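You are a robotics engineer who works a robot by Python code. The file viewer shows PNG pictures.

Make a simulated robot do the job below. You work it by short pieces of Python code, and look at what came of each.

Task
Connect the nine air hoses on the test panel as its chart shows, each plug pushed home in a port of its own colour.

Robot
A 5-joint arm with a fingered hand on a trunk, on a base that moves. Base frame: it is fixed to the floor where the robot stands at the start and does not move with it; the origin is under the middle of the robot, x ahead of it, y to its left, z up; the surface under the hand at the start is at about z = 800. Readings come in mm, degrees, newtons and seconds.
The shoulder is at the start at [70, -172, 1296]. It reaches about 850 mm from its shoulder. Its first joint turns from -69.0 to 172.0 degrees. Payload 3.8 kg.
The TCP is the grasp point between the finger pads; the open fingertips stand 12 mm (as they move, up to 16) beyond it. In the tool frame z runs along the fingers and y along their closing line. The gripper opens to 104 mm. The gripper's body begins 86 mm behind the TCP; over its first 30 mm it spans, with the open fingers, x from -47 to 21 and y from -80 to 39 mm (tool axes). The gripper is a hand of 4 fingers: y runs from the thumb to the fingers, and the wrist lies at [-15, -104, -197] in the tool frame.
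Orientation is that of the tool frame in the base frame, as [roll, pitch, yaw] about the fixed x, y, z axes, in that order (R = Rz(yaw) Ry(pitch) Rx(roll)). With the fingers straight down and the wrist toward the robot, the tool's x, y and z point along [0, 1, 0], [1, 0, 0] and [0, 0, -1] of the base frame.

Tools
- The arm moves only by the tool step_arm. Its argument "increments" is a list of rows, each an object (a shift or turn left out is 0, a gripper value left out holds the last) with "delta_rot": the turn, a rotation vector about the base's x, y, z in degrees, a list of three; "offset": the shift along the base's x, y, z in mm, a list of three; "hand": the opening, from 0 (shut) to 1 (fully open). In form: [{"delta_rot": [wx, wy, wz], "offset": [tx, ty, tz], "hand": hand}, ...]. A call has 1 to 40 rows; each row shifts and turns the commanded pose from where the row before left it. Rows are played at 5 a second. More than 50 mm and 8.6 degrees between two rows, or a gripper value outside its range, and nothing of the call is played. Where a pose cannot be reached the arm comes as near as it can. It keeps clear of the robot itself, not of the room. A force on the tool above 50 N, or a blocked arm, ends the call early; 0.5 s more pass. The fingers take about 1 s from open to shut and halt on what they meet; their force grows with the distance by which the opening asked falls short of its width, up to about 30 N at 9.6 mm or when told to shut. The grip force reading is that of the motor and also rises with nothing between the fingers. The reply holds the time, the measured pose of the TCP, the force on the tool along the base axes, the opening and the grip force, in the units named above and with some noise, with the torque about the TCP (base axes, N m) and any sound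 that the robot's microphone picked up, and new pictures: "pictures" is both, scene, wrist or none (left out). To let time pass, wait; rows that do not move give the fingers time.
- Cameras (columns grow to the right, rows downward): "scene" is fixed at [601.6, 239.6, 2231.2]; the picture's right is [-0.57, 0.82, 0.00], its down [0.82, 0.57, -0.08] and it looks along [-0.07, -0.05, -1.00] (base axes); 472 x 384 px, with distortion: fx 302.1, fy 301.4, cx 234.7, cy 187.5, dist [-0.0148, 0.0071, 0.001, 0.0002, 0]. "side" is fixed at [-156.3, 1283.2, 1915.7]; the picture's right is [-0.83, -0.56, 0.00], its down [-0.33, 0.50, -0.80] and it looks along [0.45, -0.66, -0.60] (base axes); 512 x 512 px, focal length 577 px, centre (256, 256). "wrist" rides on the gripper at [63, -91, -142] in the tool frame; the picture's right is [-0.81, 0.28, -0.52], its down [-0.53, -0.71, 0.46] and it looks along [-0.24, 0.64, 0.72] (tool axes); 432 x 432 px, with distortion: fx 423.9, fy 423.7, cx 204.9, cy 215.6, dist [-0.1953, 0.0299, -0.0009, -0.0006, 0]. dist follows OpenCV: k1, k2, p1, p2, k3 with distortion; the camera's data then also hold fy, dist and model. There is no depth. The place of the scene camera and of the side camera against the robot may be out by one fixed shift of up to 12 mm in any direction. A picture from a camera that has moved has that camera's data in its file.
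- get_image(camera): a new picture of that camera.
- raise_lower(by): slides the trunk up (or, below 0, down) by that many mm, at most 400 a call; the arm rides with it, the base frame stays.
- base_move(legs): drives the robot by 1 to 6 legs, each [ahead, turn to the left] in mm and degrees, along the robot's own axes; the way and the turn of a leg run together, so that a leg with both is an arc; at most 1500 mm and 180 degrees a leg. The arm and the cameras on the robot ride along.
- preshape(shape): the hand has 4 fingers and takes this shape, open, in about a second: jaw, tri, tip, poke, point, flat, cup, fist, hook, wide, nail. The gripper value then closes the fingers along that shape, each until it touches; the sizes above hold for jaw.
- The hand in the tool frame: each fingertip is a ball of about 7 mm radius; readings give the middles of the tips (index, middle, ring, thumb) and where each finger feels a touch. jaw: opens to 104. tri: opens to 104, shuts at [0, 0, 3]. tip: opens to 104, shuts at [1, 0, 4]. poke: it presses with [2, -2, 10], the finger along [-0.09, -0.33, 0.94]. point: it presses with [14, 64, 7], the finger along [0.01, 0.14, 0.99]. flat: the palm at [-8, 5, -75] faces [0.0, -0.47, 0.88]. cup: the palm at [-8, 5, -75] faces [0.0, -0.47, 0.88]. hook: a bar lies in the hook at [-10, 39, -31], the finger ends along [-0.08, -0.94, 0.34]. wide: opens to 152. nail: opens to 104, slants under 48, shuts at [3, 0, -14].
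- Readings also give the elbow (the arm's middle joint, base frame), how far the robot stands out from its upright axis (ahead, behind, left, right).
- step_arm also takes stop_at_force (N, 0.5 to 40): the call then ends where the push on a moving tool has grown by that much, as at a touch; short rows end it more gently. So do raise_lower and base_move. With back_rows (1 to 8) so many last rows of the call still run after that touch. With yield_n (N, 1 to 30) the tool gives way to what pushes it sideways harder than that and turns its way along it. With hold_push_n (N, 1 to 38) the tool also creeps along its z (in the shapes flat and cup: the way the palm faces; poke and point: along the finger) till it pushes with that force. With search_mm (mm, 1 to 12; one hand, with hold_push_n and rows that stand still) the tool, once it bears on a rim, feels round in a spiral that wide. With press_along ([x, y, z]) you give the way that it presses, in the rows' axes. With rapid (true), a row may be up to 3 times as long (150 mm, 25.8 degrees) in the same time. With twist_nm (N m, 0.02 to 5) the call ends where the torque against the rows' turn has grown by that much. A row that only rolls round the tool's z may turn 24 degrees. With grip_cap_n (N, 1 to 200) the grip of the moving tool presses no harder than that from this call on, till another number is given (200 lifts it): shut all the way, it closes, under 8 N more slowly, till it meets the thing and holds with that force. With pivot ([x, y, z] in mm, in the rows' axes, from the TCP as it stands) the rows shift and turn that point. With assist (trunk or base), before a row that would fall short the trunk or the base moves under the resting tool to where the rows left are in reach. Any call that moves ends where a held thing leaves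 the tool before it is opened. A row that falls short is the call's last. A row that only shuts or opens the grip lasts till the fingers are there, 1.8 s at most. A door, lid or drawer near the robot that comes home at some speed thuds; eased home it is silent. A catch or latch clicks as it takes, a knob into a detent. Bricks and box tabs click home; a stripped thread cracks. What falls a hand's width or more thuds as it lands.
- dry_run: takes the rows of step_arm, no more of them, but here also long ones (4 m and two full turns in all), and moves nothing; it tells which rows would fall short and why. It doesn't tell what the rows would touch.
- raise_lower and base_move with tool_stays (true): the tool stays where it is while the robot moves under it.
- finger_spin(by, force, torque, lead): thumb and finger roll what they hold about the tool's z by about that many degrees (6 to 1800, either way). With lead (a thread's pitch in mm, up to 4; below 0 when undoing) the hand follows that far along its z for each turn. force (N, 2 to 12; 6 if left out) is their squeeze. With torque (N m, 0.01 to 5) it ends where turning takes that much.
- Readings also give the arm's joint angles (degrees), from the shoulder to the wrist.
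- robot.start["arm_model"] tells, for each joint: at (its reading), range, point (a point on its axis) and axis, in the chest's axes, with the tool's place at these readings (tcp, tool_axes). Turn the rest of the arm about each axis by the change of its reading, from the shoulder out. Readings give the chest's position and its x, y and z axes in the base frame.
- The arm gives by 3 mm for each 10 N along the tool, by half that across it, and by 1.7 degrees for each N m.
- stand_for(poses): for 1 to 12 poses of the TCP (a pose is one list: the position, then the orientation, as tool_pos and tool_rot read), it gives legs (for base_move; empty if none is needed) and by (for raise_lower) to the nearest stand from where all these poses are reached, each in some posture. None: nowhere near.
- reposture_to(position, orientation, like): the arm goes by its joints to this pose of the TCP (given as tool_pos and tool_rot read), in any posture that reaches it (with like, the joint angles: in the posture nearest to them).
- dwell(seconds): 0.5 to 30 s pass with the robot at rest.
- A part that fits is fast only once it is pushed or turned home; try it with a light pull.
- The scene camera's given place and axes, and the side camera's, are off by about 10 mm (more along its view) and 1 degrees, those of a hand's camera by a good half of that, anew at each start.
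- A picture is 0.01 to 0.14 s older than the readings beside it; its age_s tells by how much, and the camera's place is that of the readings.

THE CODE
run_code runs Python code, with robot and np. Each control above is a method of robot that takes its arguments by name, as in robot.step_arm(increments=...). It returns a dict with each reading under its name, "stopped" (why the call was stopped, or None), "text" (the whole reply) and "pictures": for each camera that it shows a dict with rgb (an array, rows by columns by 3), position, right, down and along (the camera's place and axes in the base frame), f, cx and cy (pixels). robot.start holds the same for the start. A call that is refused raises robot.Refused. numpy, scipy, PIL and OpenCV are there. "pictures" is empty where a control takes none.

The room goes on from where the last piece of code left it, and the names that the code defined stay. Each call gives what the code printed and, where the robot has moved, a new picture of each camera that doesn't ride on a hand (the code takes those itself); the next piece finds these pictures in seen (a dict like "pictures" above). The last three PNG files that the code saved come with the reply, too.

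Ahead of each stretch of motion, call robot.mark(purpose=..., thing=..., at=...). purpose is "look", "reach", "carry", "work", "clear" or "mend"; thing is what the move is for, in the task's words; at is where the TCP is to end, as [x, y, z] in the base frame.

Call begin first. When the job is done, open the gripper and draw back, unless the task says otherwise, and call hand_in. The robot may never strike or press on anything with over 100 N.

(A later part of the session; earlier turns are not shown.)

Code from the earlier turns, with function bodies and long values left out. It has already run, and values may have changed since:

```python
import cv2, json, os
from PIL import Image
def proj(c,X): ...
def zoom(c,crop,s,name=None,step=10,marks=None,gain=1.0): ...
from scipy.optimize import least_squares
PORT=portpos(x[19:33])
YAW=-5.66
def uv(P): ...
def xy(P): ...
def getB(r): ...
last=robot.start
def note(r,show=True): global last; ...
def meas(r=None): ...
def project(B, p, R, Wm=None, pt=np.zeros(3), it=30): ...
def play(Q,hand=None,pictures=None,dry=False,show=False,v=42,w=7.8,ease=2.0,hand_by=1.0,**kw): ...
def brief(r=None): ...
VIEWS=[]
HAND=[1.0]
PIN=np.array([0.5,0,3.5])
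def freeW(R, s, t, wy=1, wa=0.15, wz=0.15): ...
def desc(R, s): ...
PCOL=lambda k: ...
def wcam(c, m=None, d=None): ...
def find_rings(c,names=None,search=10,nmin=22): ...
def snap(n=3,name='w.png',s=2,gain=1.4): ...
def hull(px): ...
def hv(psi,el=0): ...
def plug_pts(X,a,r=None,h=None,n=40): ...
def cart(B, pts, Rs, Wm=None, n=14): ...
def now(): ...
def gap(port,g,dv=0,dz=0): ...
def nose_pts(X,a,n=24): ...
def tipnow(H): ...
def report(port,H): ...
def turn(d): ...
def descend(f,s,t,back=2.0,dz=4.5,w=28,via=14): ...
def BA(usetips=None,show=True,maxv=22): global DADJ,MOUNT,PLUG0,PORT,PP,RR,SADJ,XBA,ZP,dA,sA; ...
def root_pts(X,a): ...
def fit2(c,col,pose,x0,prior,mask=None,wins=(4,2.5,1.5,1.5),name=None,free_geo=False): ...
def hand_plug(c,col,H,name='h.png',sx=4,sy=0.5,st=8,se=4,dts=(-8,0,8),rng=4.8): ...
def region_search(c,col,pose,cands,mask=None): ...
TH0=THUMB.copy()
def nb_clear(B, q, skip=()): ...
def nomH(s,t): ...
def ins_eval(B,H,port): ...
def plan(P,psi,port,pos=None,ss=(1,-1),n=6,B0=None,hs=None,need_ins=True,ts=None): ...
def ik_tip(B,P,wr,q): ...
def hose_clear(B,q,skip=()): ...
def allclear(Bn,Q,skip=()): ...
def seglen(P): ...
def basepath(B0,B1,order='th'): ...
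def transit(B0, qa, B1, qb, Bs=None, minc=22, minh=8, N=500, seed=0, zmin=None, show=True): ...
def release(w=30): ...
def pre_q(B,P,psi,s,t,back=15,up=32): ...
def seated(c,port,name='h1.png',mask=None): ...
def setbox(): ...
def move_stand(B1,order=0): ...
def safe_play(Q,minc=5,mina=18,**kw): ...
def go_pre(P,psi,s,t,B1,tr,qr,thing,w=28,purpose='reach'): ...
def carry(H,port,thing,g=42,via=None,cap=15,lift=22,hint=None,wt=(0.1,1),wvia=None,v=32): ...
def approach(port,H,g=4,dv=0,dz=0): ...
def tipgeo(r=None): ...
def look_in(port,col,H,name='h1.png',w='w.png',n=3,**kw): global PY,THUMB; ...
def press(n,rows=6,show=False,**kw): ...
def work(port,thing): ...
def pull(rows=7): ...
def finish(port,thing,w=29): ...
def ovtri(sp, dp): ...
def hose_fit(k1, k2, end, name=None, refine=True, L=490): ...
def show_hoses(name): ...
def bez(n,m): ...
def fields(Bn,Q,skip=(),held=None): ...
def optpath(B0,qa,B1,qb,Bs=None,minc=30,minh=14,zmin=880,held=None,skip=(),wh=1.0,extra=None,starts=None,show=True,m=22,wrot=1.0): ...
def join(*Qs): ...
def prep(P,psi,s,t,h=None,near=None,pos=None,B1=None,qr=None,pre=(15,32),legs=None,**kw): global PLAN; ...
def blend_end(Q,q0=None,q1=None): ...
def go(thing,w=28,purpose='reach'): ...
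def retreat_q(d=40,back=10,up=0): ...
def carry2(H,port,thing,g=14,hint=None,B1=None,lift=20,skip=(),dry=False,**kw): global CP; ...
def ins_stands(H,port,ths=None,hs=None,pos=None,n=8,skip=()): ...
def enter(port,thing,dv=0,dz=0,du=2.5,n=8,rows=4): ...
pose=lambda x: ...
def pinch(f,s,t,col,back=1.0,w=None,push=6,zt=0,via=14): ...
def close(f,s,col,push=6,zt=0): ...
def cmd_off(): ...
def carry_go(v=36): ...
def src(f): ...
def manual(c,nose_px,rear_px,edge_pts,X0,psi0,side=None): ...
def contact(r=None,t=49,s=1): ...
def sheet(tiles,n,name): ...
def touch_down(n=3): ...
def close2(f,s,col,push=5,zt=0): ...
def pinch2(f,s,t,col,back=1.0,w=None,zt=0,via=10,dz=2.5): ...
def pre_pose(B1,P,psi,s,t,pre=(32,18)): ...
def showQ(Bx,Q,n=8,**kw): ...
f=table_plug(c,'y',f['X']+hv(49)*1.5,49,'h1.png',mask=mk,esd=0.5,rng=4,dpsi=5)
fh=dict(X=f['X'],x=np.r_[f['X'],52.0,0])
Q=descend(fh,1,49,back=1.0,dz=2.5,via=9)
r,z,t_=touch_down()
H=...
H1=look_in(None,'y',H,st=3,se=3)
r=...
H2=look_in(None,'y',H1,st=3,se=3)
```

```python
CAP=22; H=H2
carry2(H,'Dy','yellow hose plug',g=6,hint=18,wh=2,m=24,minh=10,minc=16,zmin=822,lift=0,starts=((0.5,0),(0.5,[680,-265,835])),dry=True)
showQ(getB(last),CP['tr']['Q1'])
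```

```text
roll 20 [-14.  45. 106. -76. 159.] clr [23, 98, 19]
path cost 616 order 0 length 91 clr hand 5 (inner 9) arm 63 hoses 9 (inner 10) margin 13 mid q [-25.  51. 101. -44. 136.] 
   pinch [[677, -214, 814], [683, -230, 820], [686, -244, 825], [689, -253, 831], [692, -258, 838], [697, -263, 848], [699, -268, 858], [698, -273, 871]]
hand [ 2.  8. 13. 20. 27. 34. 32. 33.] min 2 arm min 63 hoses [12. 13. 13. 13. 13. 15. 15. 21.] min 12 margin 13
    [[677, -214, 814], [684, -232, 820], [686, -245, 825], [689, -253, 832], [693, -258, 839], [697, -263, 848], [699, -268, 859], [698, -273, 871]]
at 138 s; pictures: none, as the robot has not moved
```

```python
carry_go(); contact()
H1=look_in('Dy','y',H,st=4,se=3)
```

```text
command offset [-0.48  0.27  1.72]
  path clr hand 2 arm 63 plugs/hoses 12 margin 14 [[677, -214, 814], [686, -242, 824], [693, -259, 840], [699, -268, 860], [716, -273, 872]]
t 140.6 tcp uv [ 714.2 -274.1  874.9] B [ 109.2   11.9   16.4 1295.5] q [-10.   43.6 103.1 -75.8 156.1] F uv [-0.9  0.9 -0.4] w 7.3 gf 9.9 bias [ 1.4 -0.2  1.5] [ 0.1 -0.  -0.2] stopped None
t 140.6 tips [ 0.6 10.4  4.3] [  0.7 -13.8   3.3] touch-tip (along,out,y) [(-0.4, 0.7, -4.1), (0.6, 0.2, 5.7)] touch gap [-0.3  1.2 14.4] gf 9.9 w 7.3 F [-0.9  0.9 -0.4]
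in hand [-0.2  -0.65  8.02 52.6  -6.19] sd [0.39 0.58 1.24 2.93 2.22] 22 32 0.51
rings {'Dy': ([-0.3, 0.8], 12.03, 38)}
plug centre from the tips middle: along 2.7, outward 3.2; tips apart 24.2 w 7.3 gf 9.9 [[-0.2, 6.3, 4.5], None, None, [0.9, -8.1, 3.9]]
   e from the tips -1.7
nose-port uv [-2.8  0.4 -1.8] axis off deg [ 1.9 -3. ]
at 141 s; pictures: scene, side, w.png, h1.png
```

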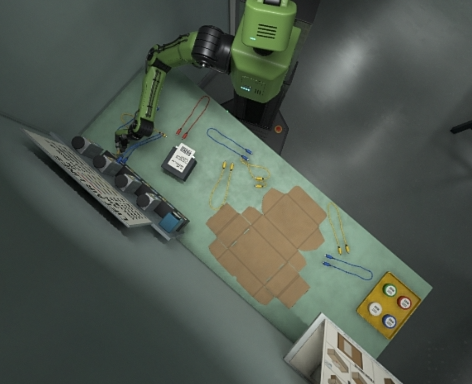

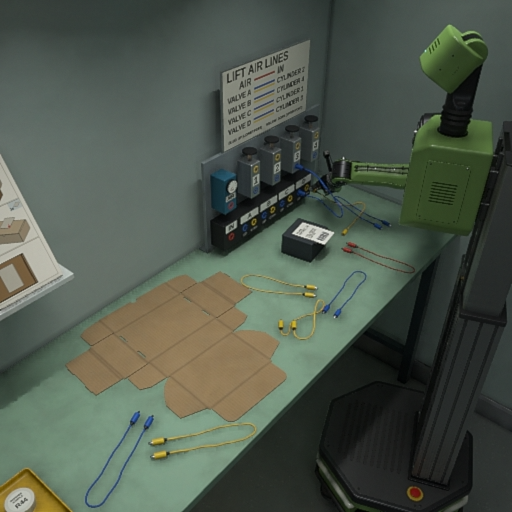

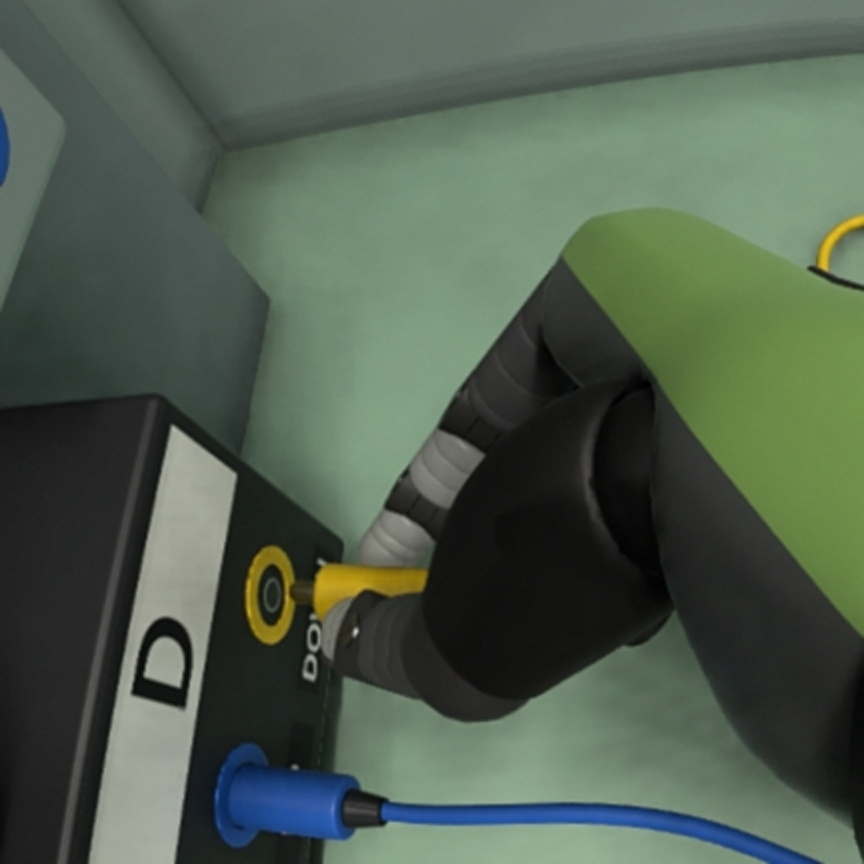

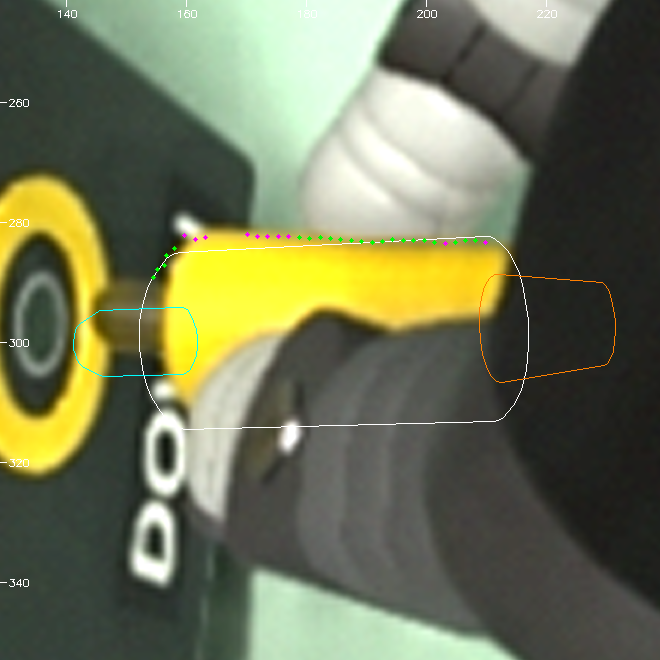

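```python
c=VIEWS[-1]; PY=-1.2
H1=hand_plug(c,'y',H,'h1.png',sx=1.5,sy=0.6,st=2,se=2,dts=(0,),rng=1.2); report('Dy',H1); report('Dy',H)
wc=wcam(c); T,a_=tipnow(H1); print(proj(wc,T),proj(wc,PORT['Dy']),proj(wc,T+hv(YAW)*(uv(PORT['Dy']-T)[0])))
```

```text
in hand [-0.32 -1.22  4.68 49.14 -5.22] sd [0.34 0.5  0.94 1.25 1.68] 32 36 0.45
nose-port uv [-5.3 -0.3  1.5] axis off deg [-0.2 -0.1]
nose-port uv [-5.6 -0.3  1.2] axis off deg [-0.2 -0.1]
[144.67 296.58] [136.02 297.94] [134.63 296.41]
at 141 s; pictures: h1.png
```

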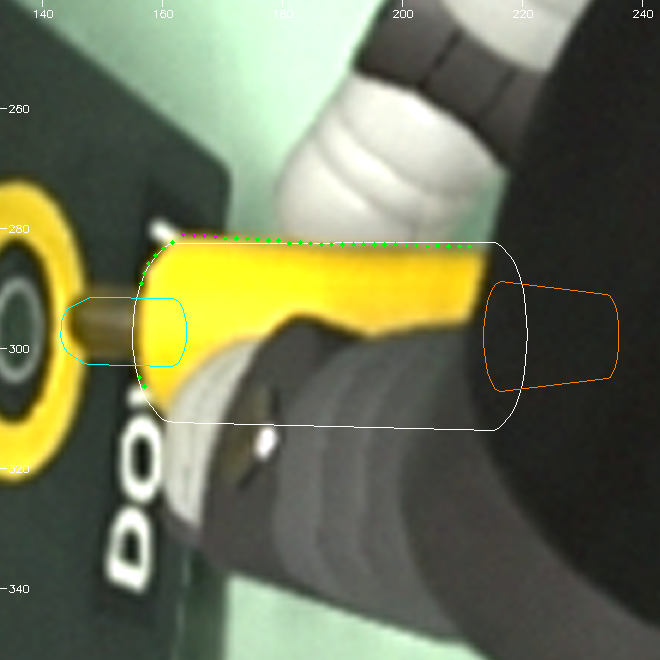

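```python
r=enter('Dy','yellow hose plug',dv=0.3,dz=-1.2,du=2.5,n=6,rows=4); contact()
H2=look_in('Dy','y',H1,sx=1.5,st=3,se=2,dts=(0,),rng=1.2)
```

```text
t 142.7 tcp uv [ 719.6 -273.3  873.7] B [ 108.1   12.1   16.3 1296.2] q [ -8.2  42.8 101.3 -75.5 154.7] F uv [-4.2 -0.1  1.1] w 6.3 gf 21.8 bias [0.2 0.6 1.1] [-0.  -0.1  0.1] stopped None
   heard None [[0.2, 5.4, 4.3], None, None, [-0.4, -7.8, 4.5]] None
t 142.7 tips [0.6 7.9 3.6] [  1.4 -11.7   1.4] touch-tip (along,out,y) [(0.3, 0.8, -2.5), (1.2, 3.4, 3.9)] touch gap [ 0.2 -0.6 13.2] gf 21.8 w 6.3 F [-4.2 -0.1  1.1]
in hand [-0.11 -1.76  7.93 48.79 -5.52] sd [0.35 0.49 0.89 2.19 1.47] 23 32 0.45
rings {'Dy': ([-0.3, -1.6], 12.06, 35)}
plug centre from the tips middle: along 3.3, outward 4.4; tips apart 19.7 w 6.3 gf 21.8 [[0.2, 5.4, 4.3], None, None, [-0.4, -7.8, 4.5]]
   e from the tips -3.3
nose-port uv [ 3.1  1.3 -1.2] axis off deg [-0.   0.2]
at 143 s; pictures: scene, side, w.png, h1.png
```

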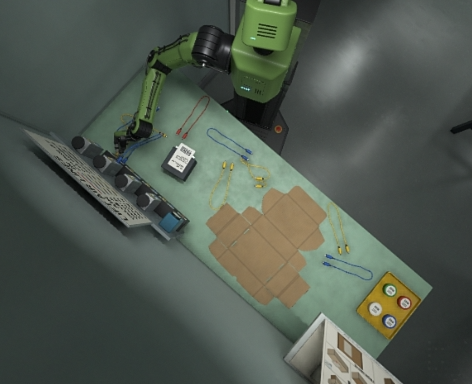

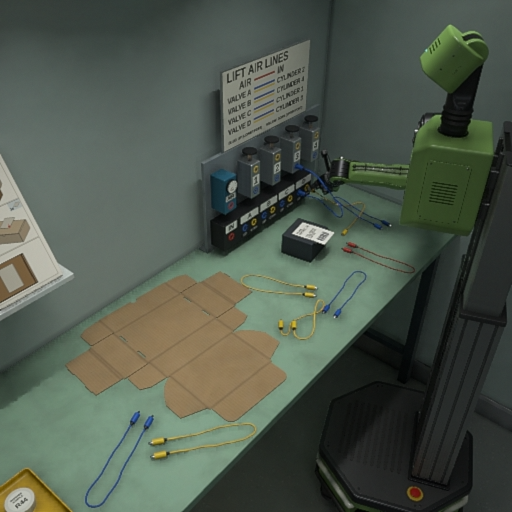

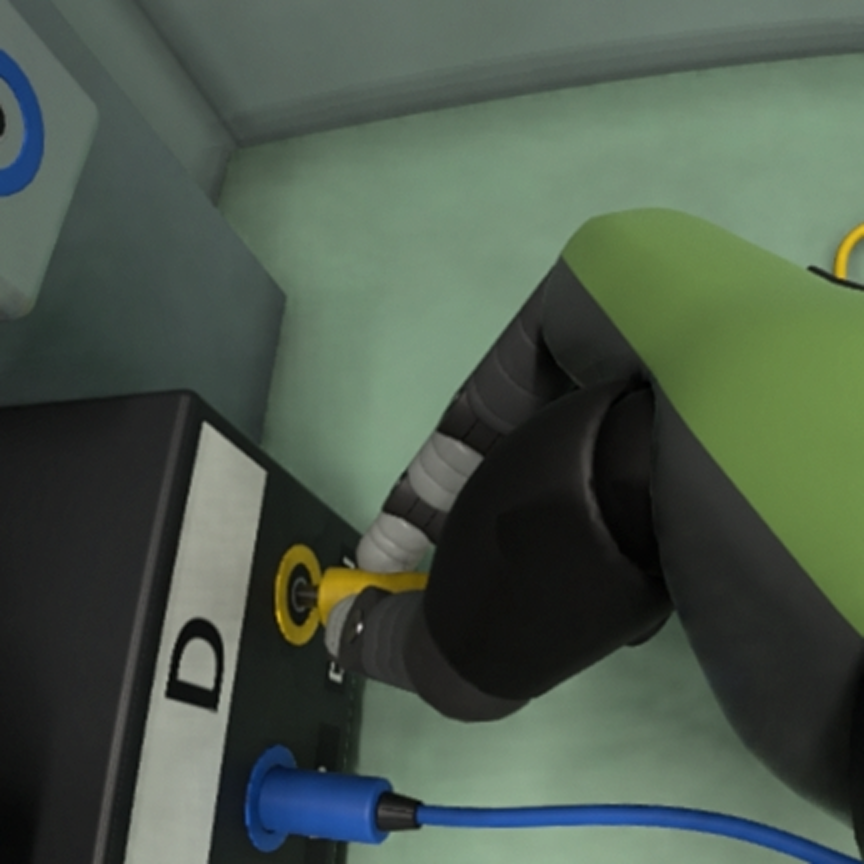

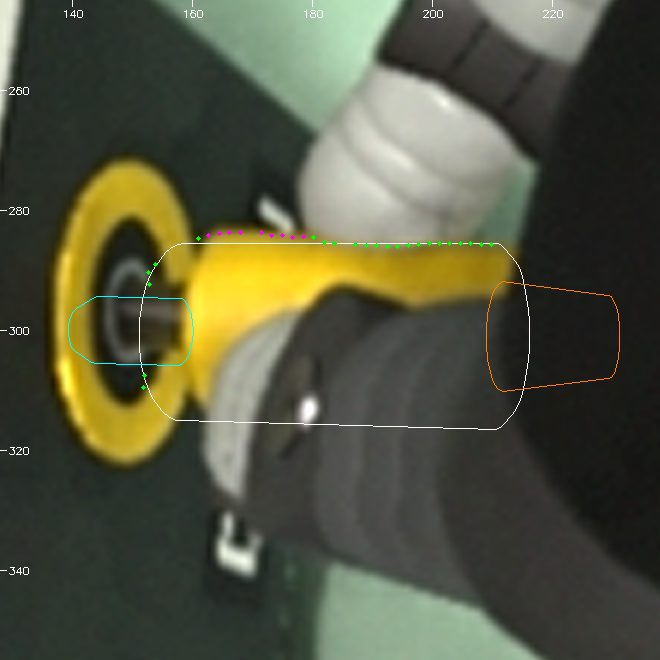

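```python
def outdir(H):
    p,R=meas(); dn=np.cross(H['a'],[0,1,0]); dn*=np.sign(dn[2]); d=R@dn; a=hv(YAW); d-=a*(d@a); return d/np.linalg.norm(d)
dn_=outdir(H1); print(uv(dn_))
r=note(robot.step_arm(increments=[{'offset':list(dn_*0.6)},{'offset':list(dn_*0.5)}]+[{}]*7,hold_push_n=19,press_along=list(hv(YAW))),False); brief(); print('heard',r.get('heard'),r['stopped']); contact()
c=snap(3,gain=1.6)
```

```text
[ 0.    0.34 -0.94]
t 144.7 tcp uv [ 726.6 -275.1  874.7] B [ 105.8   12.4   16.3 1296.6] q [ -6.2  42.1  99.4 -75.4 153.2] F uv [-16.8  -3.7   6. ] w 6.4 gf 22.0 bias [ 0.7 -0.7  2. ] [ 0.1 -0.2 -0.2] stopped None
heard None None
t 144.7 tips [0.6 7.9 3.6] [-3.4 -9.8  1.6] touch-tip (along,out,y) [(0.7, 0.7, -1.4), (0.6, 1.4, 4.1)] touch gap [ 4.2 -2.4 12.2] gf 22.0 w 6.4 F [-16.8  -3.7   6. ]
at 145 s; pictures: scene, side, w.png
```

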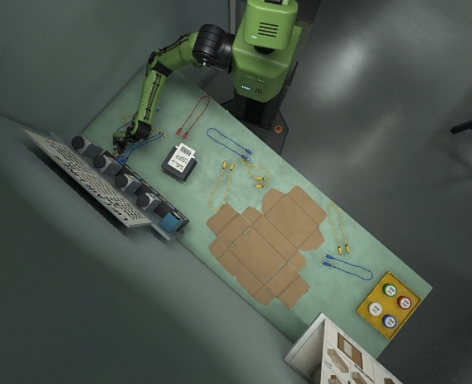

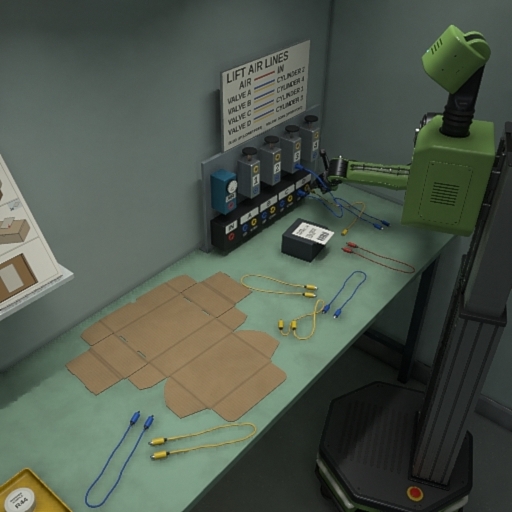

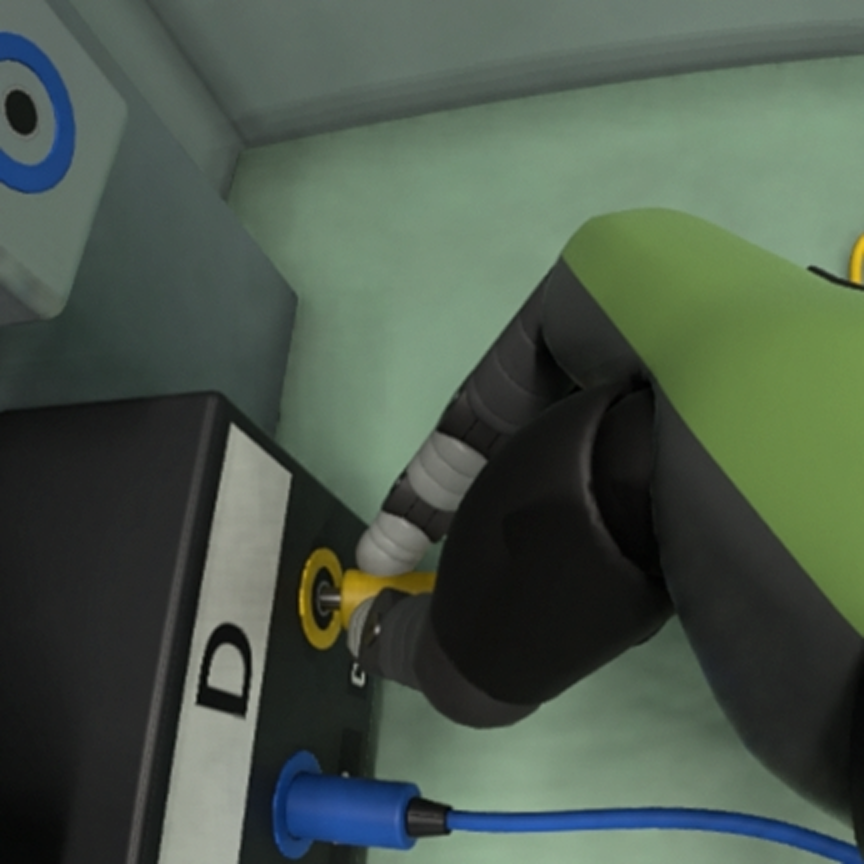

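```python
wc=wcam(c); rg=find_rings(c); print({k:(uv(f_['X']-PORT[k]).round(1),f_['n']) for k,f_ in rg.items()})
mk=[proj(wc,PORT['Dy']-hv(YAW)*g_) for g_ in (0,5,10)]; print(mk)
zoom(c,(140,255,230,345),9,'h1.png',gain=1.8)
zoom(VIEWS[-2],(130,255,220,345),9,'a.png',gain=1.8)
print(last['ft_torque'],last['touch'],last['fingertips'])
```

```text
{'Dy': (array([ 0. , -0.6, -0.6]), 27), '4b': (array([-0. , -0.8, -0.5]), 28)}
[array([160.37, 299.42]), array([170.35, 299.51]), array([180.52, 299.58])]
[0.05, 0.03, -0.05] [[0.5, 6.5, 4.6], None, None, [-4.1, -5.7, 3.0]] [[0.6, 7.9, 3.6], [-7.9, -1.8, -57.8], [-25.1, -4.4, -66.0], [-3.4, -9.8, 1.6]]
at 145 s; pictures: h1.png, a.png
```

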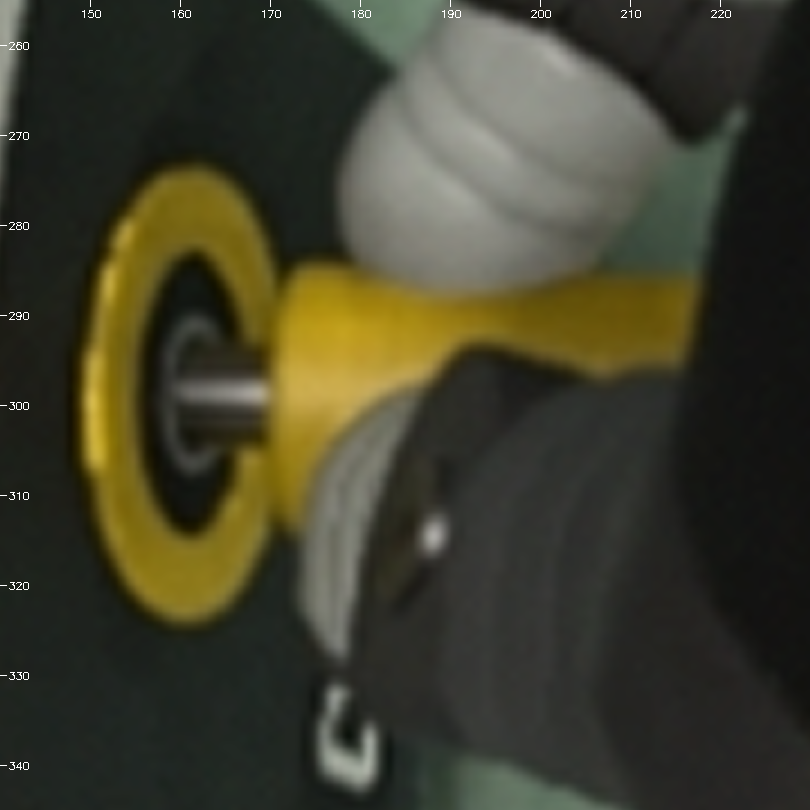

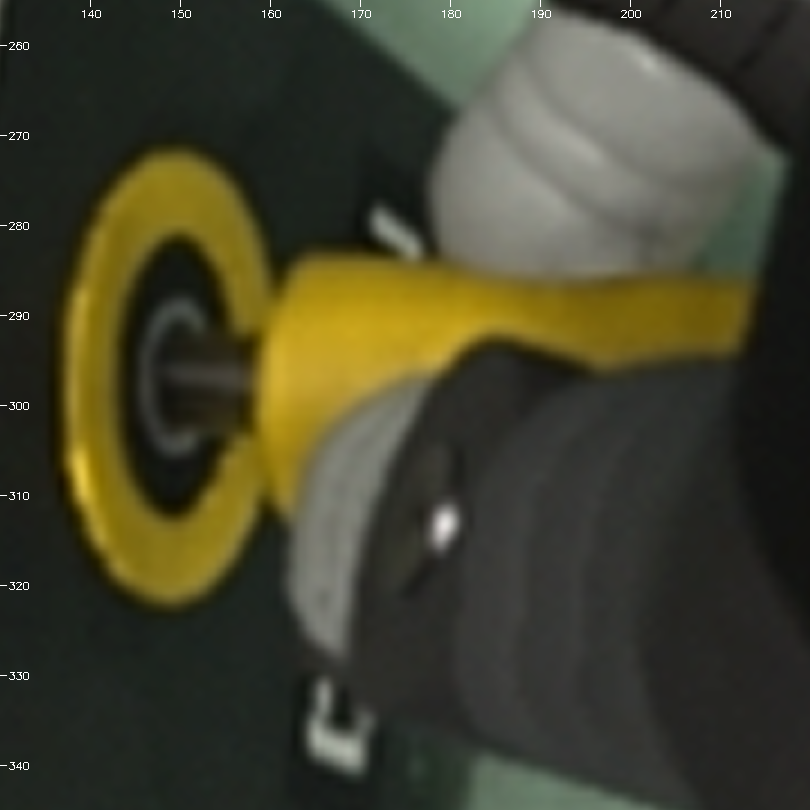

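```python
d_=xy([0,-0.5,0.86])
r=note(robot.step_arm(increments=[{'offset':list(d_*1.1)},{'offset':list(d_*0.9)},{'offset':list(d_*0.7)}]+[{}]*4,hold_push_n=18,press_along=list(hv(YAW)),grip_cap_n=26),False); brief(); print('heard',r.get('heard'),r['stopped']); contact()
c=snap(3,gain=1.6); zoom(c,(140,255,230,345),9,'h1.png',gain=1.8)
```

```text
t 146.3 tcp uv [ 729.8 -275.6  878.5] B [ 104.    11.4   16.3 1296.5] q [ -5.3  42.1  98.9 -75.7 152.5] F uv [-16.6  -3.9   9.9] w 5.0 gf 26.5 bias [1.3 0.8 2.8] [ 0.  -0.3 -0.1] stopped None
heard None None
t 146.3 tips [1.6 5.6 2.3] [-3.5 -5.8  0.6] touch-tip (along,out,y) [(2.1, 7.5, 0.3), (1.4, 4.0, 1.6)] touch gap [ 5.3  0.8 10.1] gf 26.5 w 5.0 F [-16.6  -3.9   9.9]
at 146 s; pictures: scene, side, w.png, h1.png
```

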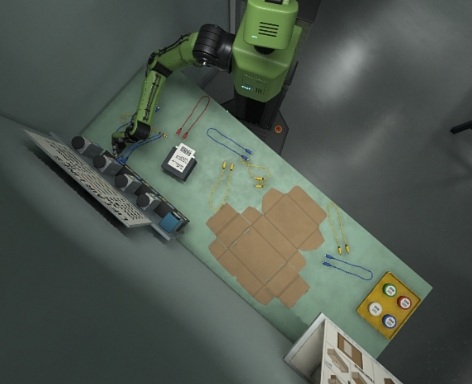

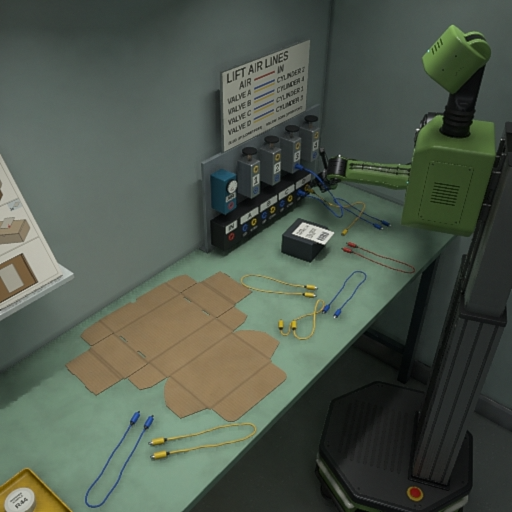

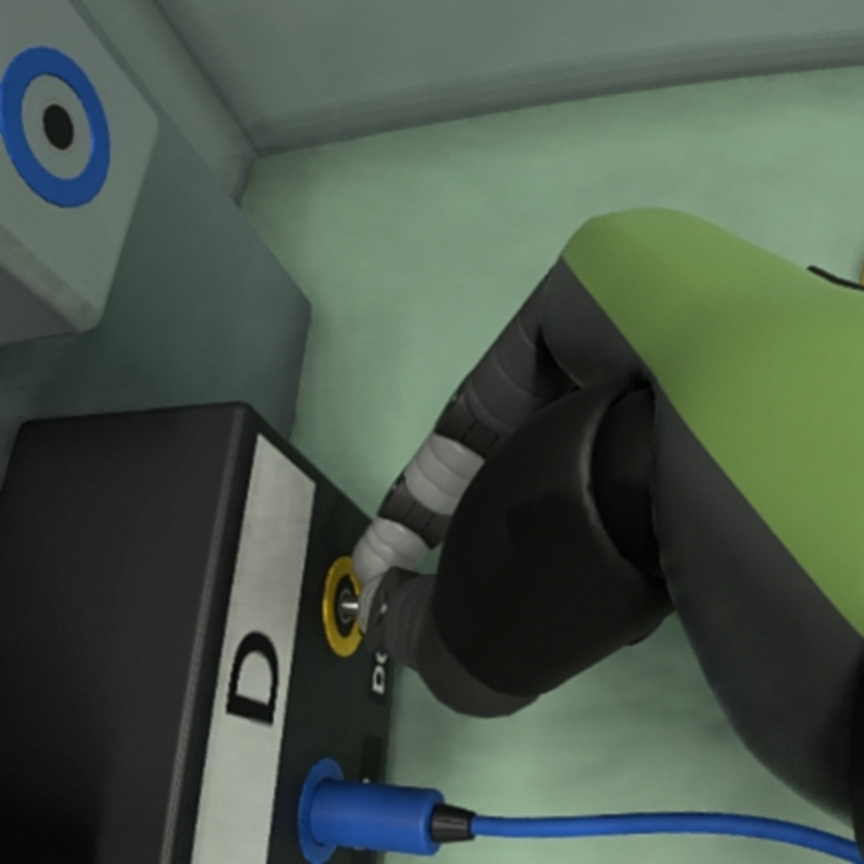

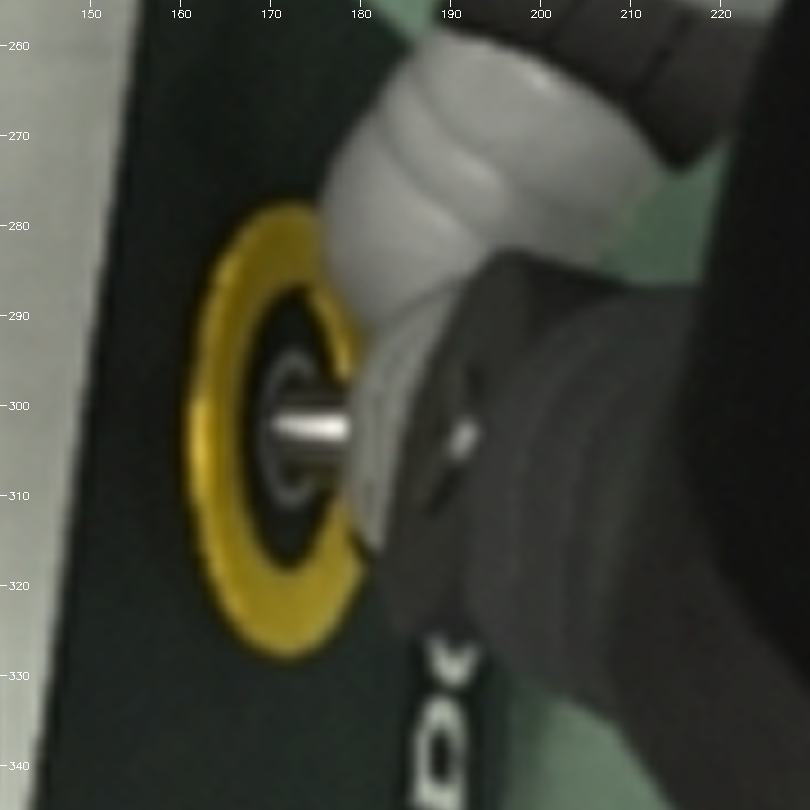

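```python
off=cmd_off(); print('cmd off',uv(off).round(1),'port',uv(PORT['Dy']).round(1),last['ft_torque'])
robot.mark(purpose='mend',thing='yellow hose plug',at=list((meas()[0]+xy([-3,0,1])).round(0)))
d_=-off+xy([-1.5,0,0.5])
r=note(robot.step_arm(increments=[{'offset':list(d_*0.5),'hand':27/104},{'offset':list(d_*0.5)}]),False); HAND[0]=27/104; brief(); print(r.get('heard'),r.get('touch'))
c=snap(3,gain=1.6)
```

```text
cmd off [ 9.2 -0.1 -3.3] port [ 743.8 -271.8  870.1] [0.03, 0.1, -0.06]
t 147.3 tcp uv [ 729.  -274.9  878.5] B [ 108.8   11.5   16.4 1296.1] q [ -6.8  42.9 100.8 -76.  153.9] F uv [0.2 1.1 0.2] w 25.2 gf 0.0 bias [ 0.8 -0.5 -0.7] [0.1 0.  0. ] stopped None
None None
at 147 s; pictures: scene, side, w.png
```

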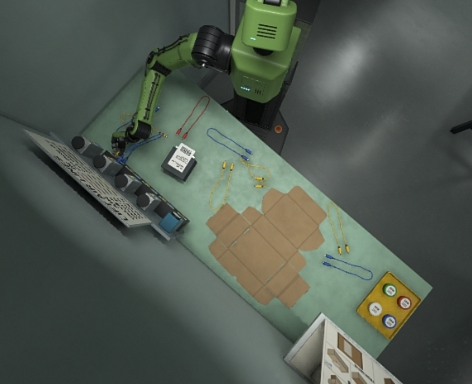

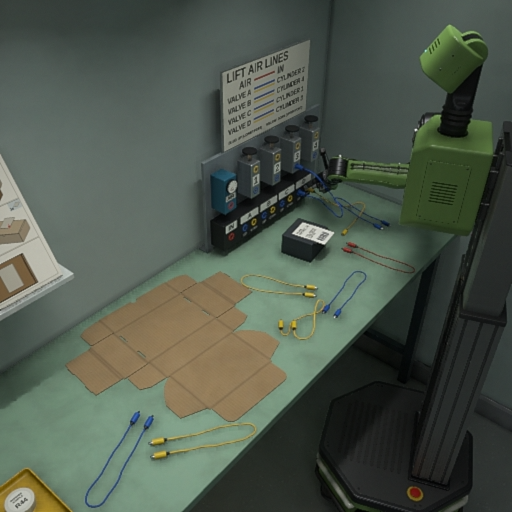

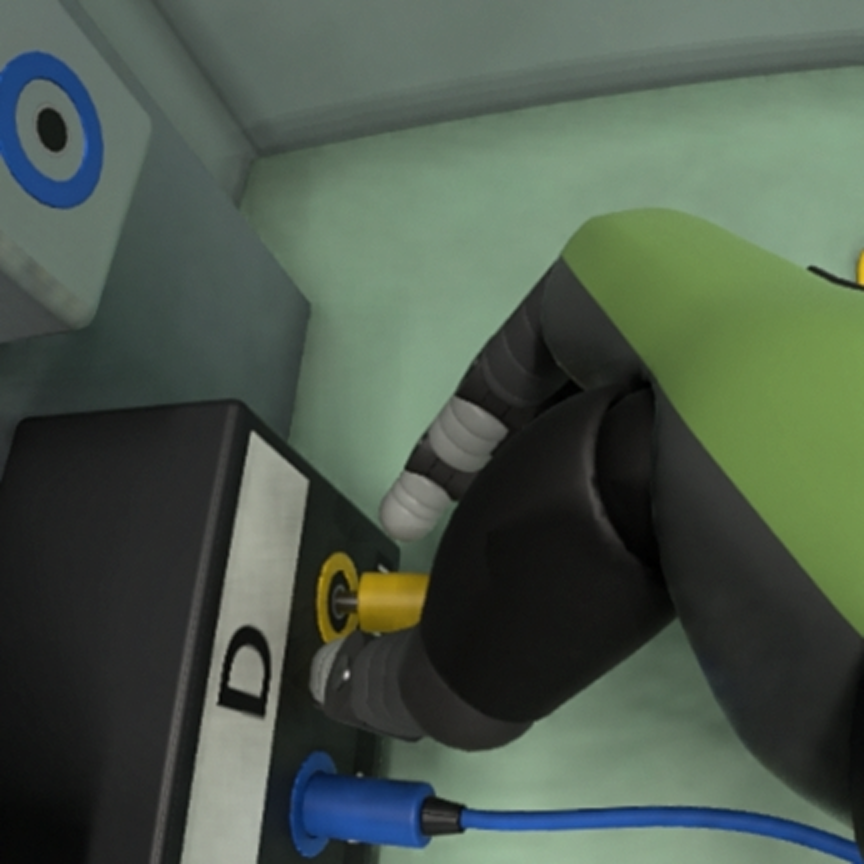

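```python
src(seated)
fs=seated(c,'Dy',mask=TH0+[-6,22]); print(fs.keys() if fs else None)
zoom(c,(140,255,230,345),9,'a.png',gain=1.8)
```

```text
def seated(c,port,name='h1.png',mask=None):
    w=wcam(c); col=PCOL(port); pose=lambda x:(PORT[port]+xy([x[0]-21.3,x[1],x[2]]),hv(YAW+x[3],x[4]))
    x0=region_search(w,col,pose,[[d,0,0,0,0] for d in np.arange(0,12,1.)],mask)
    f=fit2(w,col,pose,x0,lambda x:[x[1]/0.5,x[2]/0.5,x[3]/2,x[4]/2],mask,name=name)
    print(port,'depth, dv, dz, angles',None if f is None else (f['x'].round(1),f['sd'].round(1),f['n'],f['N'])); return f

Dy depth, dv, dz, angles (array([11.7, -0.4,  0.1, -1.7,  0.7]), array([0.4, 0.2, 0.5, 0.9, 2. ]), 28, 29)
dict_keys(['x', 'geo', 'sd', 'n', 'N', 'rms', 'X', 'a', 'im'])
at 147 s; pictures: h1.png, a.png
```

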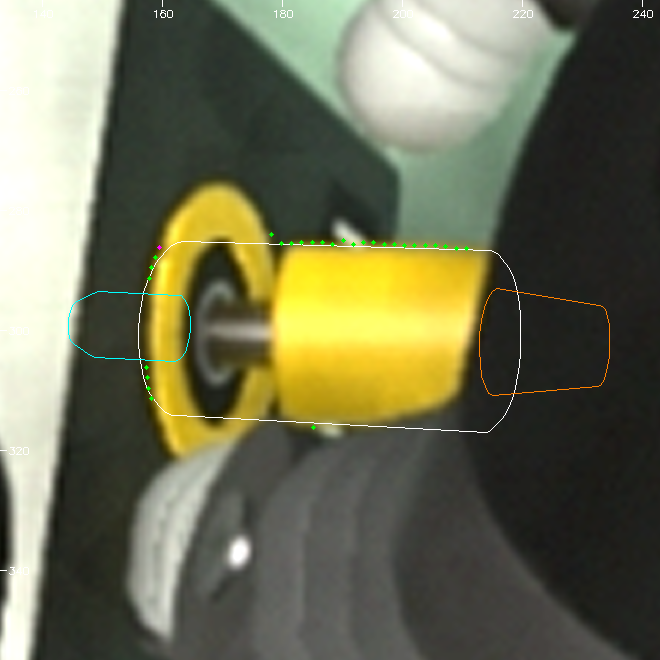

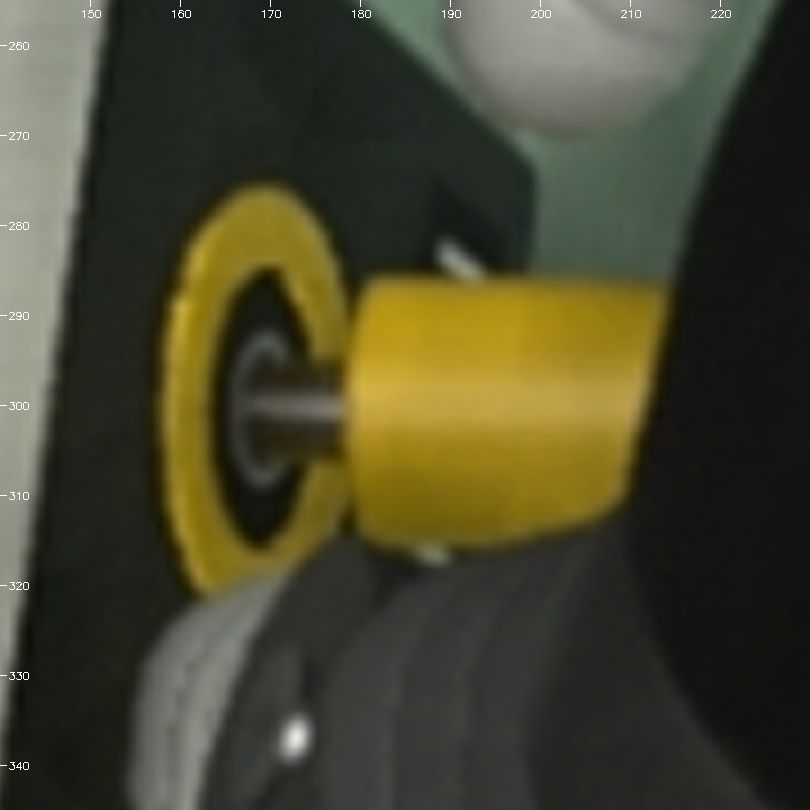

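```python
wc=wcam(c); rg=find_rings(c); print({k:(uv(f_['X']-PORT[k]).round(1),f_['n']) for k,f_ in rg.items()})
def started(c,port,edge_pts,x0=(1.5,0,0,0,0),P0=None,name='h1.png',crop=(140,255,230,345)):
    wc=wcam(c); P0=PORT[port] if P0 is None else P0
    def pose_(x):
        a=hv(YAW+x[3],x[4]); return P0+xy([x[0],x[1],x[2]])-a*21.3,a
    def res_(x):
        X,a=pose_(x); hp=hull(np.array([proj(wc,p) for p in plug_pts(X,a,n=120)])).astype(np.float32).reshape(-1,1,2)
        return np.array([cv2.pointPolygonTest(hp,(float(e_[0]),float(e_[1])),True)/0.3 for e_ in edge_pts]+[x[1]/0.3,x[2]/0.3,x[3]/8,x[4]/8])
    s=least_squares(res_,np.array(x0,float)+0.01,diff_step=None,jac=lambda x:np.array([(res_(x+np.eye(5)[i]*0.15)-res_(x-np.eye(5)[i]*0.15))/0.3 for i in range(5)]).T)
    print(s.x.round(1),np.sqrt(np.diag(np.linalg.inv(s.jac.T@s.jac))).round(1),s.fun.round(1)); X,a=pose_(s.x)
    S=9; x0_,y0_,x1_,y1_=crop; big=cv2.resize(np.clip(c['rgb'][y0_:y1_,x0_:x1_]*1.8,0,255).astype(np.uint8),None,fx=S,fy=S,interpolation=cv2.INTER_CUBIC)
    for pts,colr in((plug_pts(X,a),(255,255,255)),(nose_pts(X,a),(0,255,255))):
        hp=hull(np.array([proj(wc,p) for p in pts])); cv2.polylines(big,[((hp-[x0_,y0_]+0.5)*S).astype(np.int32)],True,colr,1)
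    Image.fromarray(big).save(name); return X,a
# sub-pixel edges from the yellowness
im=c['rgb'].astype(float); Y=(im[...,0]+im[...,1])/2-im[...,2]; Yn=Y/(im.sum(2)/3+15)
def vedge(x,y0,y1):
    col=Yn[y0:y1+1,x-1:x+2].mean(1); th=(col.max()+col.min())/2; i=np.where((col[:-1]-th)*(col[1:]-th)<0)[0][0]; return (x,y0+i+(th-col[i])/(col[i+1]-col[i]))
def hedge(y,x0,x1):
    row=Y[y-1:y+2,x0:x1+1].mean(0); th=(row.max()+row.min())/2; i=np.where((row[:-1]-th)*(row[1:]-th)<0)[0][-1]; return (x0+i+(th-row[i])/(row[i+1]-row[i]),y)
E=[vedge(x,281,291) for x in (184,197,203,209)]+[vedge(x,311,320) for x in (184,193)]+[hedge(y,175,183) for y in (297,303)]+[(179.2,289.5),(179.3,311)]
print(np.round(E,1).tolist())
Xs,as_=started(c,'Dy',E,P0=rg['Dy']['X'] if 'Dy' in rg else None); print(uv(Xs).round(1),PIN)
```

```text
{'Dy': (array([ 0. , -0.2, -0.2]), 23), '4b': (array([-0. , -0.5, -0.4]), 36)}
[[184.0, 285.0], [197.0, 285.3], [203.0, 286.1], [209.0, 286.4], [184.0, 315.6], [193.0, 315.8], [178.2, 297.0], [178.2, 303.0], [179.2, 289.5], [179.3, 311.0]]
[ 1.9 -0.5  0.2  1.2  6.7] [0.4 0.2 0.3 1.1 3.1] [-2.6 -1.8  0.6  1.4 -1.3 -1.1  0.1  0.9 -1.7  0.5 -1.5  0.8  0.1  0.8]
[ 724.6 -272.9  867.6] [0.5 0.  3.5]
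at 147 s; pictures: h1.png
```

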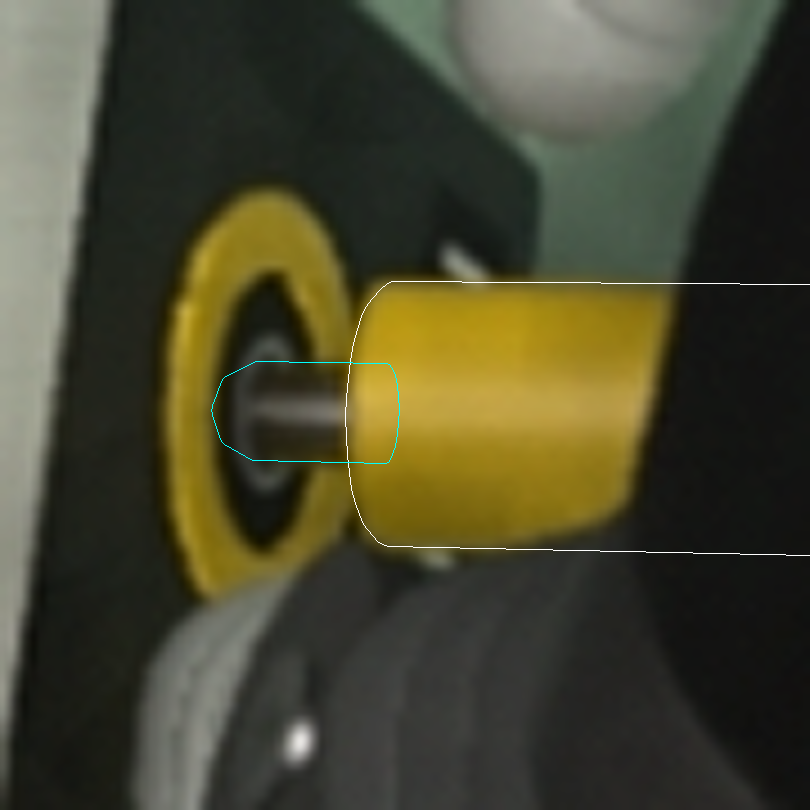

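```python
B,q0,pin,R0,bias=now(); print(uv(pin+bias).round(1))
Pt=xy([705,-273.3,871.5])-bias
qb,Rb=project(B,Pt,R0,freeW(R0,1,49,1,0.05,1),PIN); print(qb.round(1),desc(R0,1),desc(Rb,1))
Q=cart(B,[pin,Pt],[R0,Rb]); Q[0]=q0; showQ(B,Q,5)
robot.mark(purpose='mend',thing='yellow hose plug',at=list((Pt).round(0)))
r=play(Q,v=14); brief(); print(r.get('touch'),r.get('heard'))
c=snap(4,gain=1.6); zoom(c,(100,255,220,345),8,'a.png',gain=1.8)
```

```text
[ 731.7 -274.4  876.9]
[-12.   44.2 105.2 -76.8 157.3] [-11.5  47.4 -19.4] [-11.4  46.8 -19.4]
hand [ 0.  7. 13. 20. 27.] min 0 arm min 103 hoses [19. 19. 18. 18. 20.] min 18 margin 15
    [[731, -274, 877], [725, -274, 876], [718, -274, 875], [711, -273, 873], [704, -273, 872]]
t 148.5 tcp uv [ 701.  -274.3  874. ] B [ 108.9   11.4   16.3 1296.1] q [-11.9  44.1 105.1 -76.9 157.2] F uv [0.2 0.  0.8] w 25.9 gf 0.1 bias [-0.1 -0.2  0.9] [ 0.2 -0.1 -0. ] stopped None
None None
at 148 s; pictures: scene, side, w.png, a.png
```

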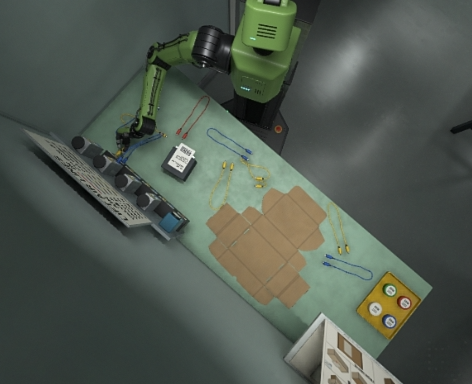

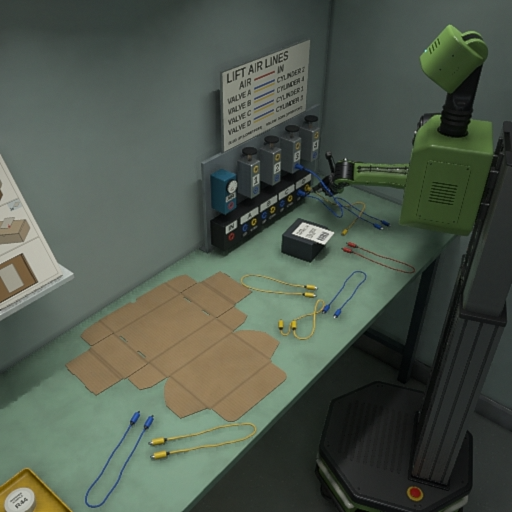

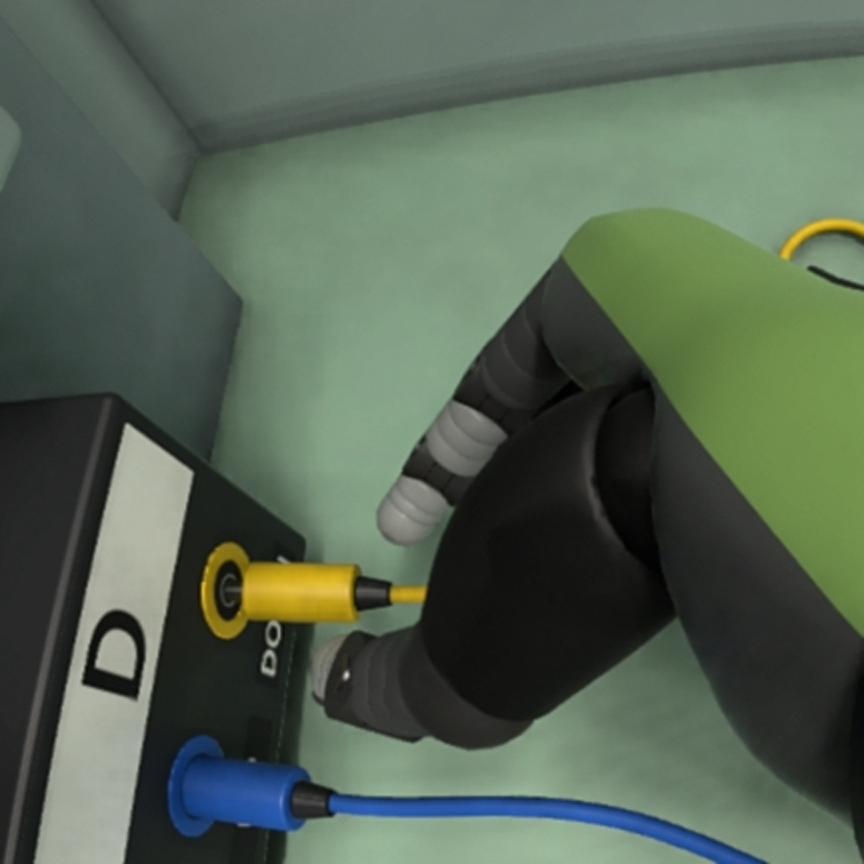

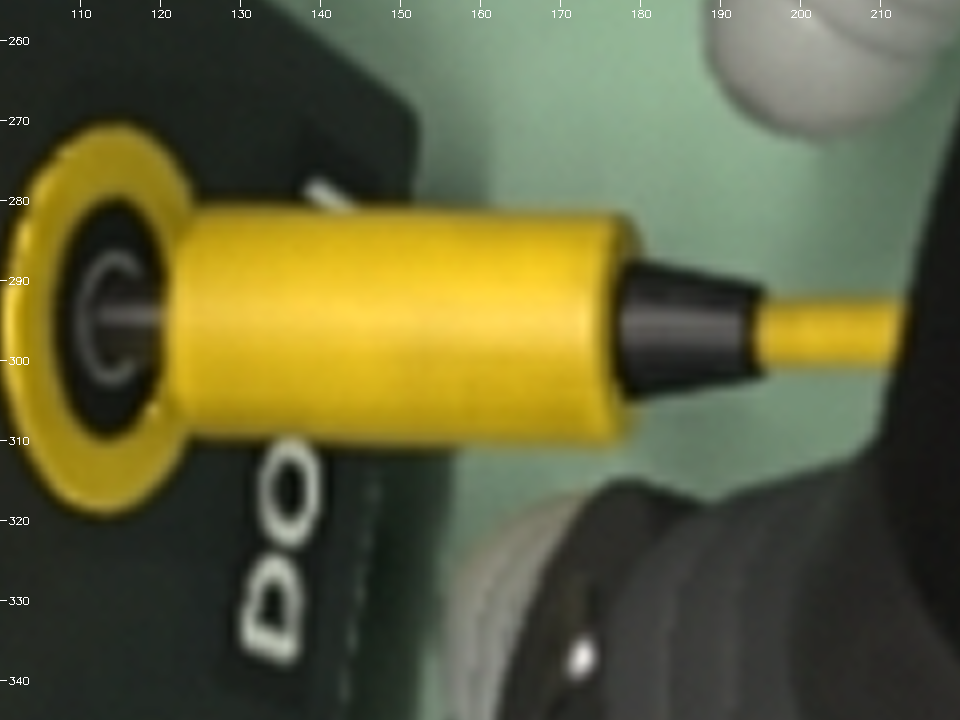

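```python
wc=wcam(c); rg=find_rings(c); print({k:(uv(f_['X']-PORT[k]).round(1),f_['n']) for k,f_ in rg.items()})
def hanging(c,port,x0,mask,P0=None,name='h1.png'):
    w=wcam(c); P0=PORT[port] if P0 is None else P0
    def pose_(x):
        a=hv(YAW+x[3],x[4]); return P0+xy([x[0],x[1],x[2]])-a*21.3,a
    f=fit2(w,PCOL(port),pose_,np.array(x0,float),lambda x:[x[1]/0.4,x[2]/0.4,x[3]/10,x[4]/15],mask,name=name)
    print(port,'depth, dv, dz, angles',None if f is None else (f['x'].round(1),f['sd'].round(1),f['n'],f['N'],round(f['rms'],2))); return f
mk=np.array([[95,265],[127,265],[127,284],[119,286],[119,304],[127,306],[127,325],[95,325]],float)
for p0_ in (5,14):
    fs=hanging(c,'Dy',[1.9,-0.3,0,0,p0_],mk,P0=rg['Dy']['X'] if 'Dy' in rg else None)
print(uv(fs['X']).round(1),uv(fs['X']-fs['a']*18.8).round(1)); B,q0,pin,R0,bias=now(); print(uv(pin+bias).round(1))
```

```text
{'Dy': (array([ 0. , -1.2, -0.8]), 34)}
Dy depth, dv, dz, angles (array([ 2.6,  0.3,  0.1,  2.9, 10.4]), array([0.4, 0.1, 0.4, 0.5, 2. ]), 112, 112, 0.32)
Dy depth, dv, dz, angles (array([ 2.7,  0.2,  0.1,  2.8, 10.7]), array([0.4, 0.1, 0.4, 0.5, 2. ]), 109, 111, 0.27)
[ 725.5 -273.9  865.4] [ 707.1 -274.8  861.9]
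[ 703.9 -273.8  871.8]
at 148 s; pictures: h1.png
```

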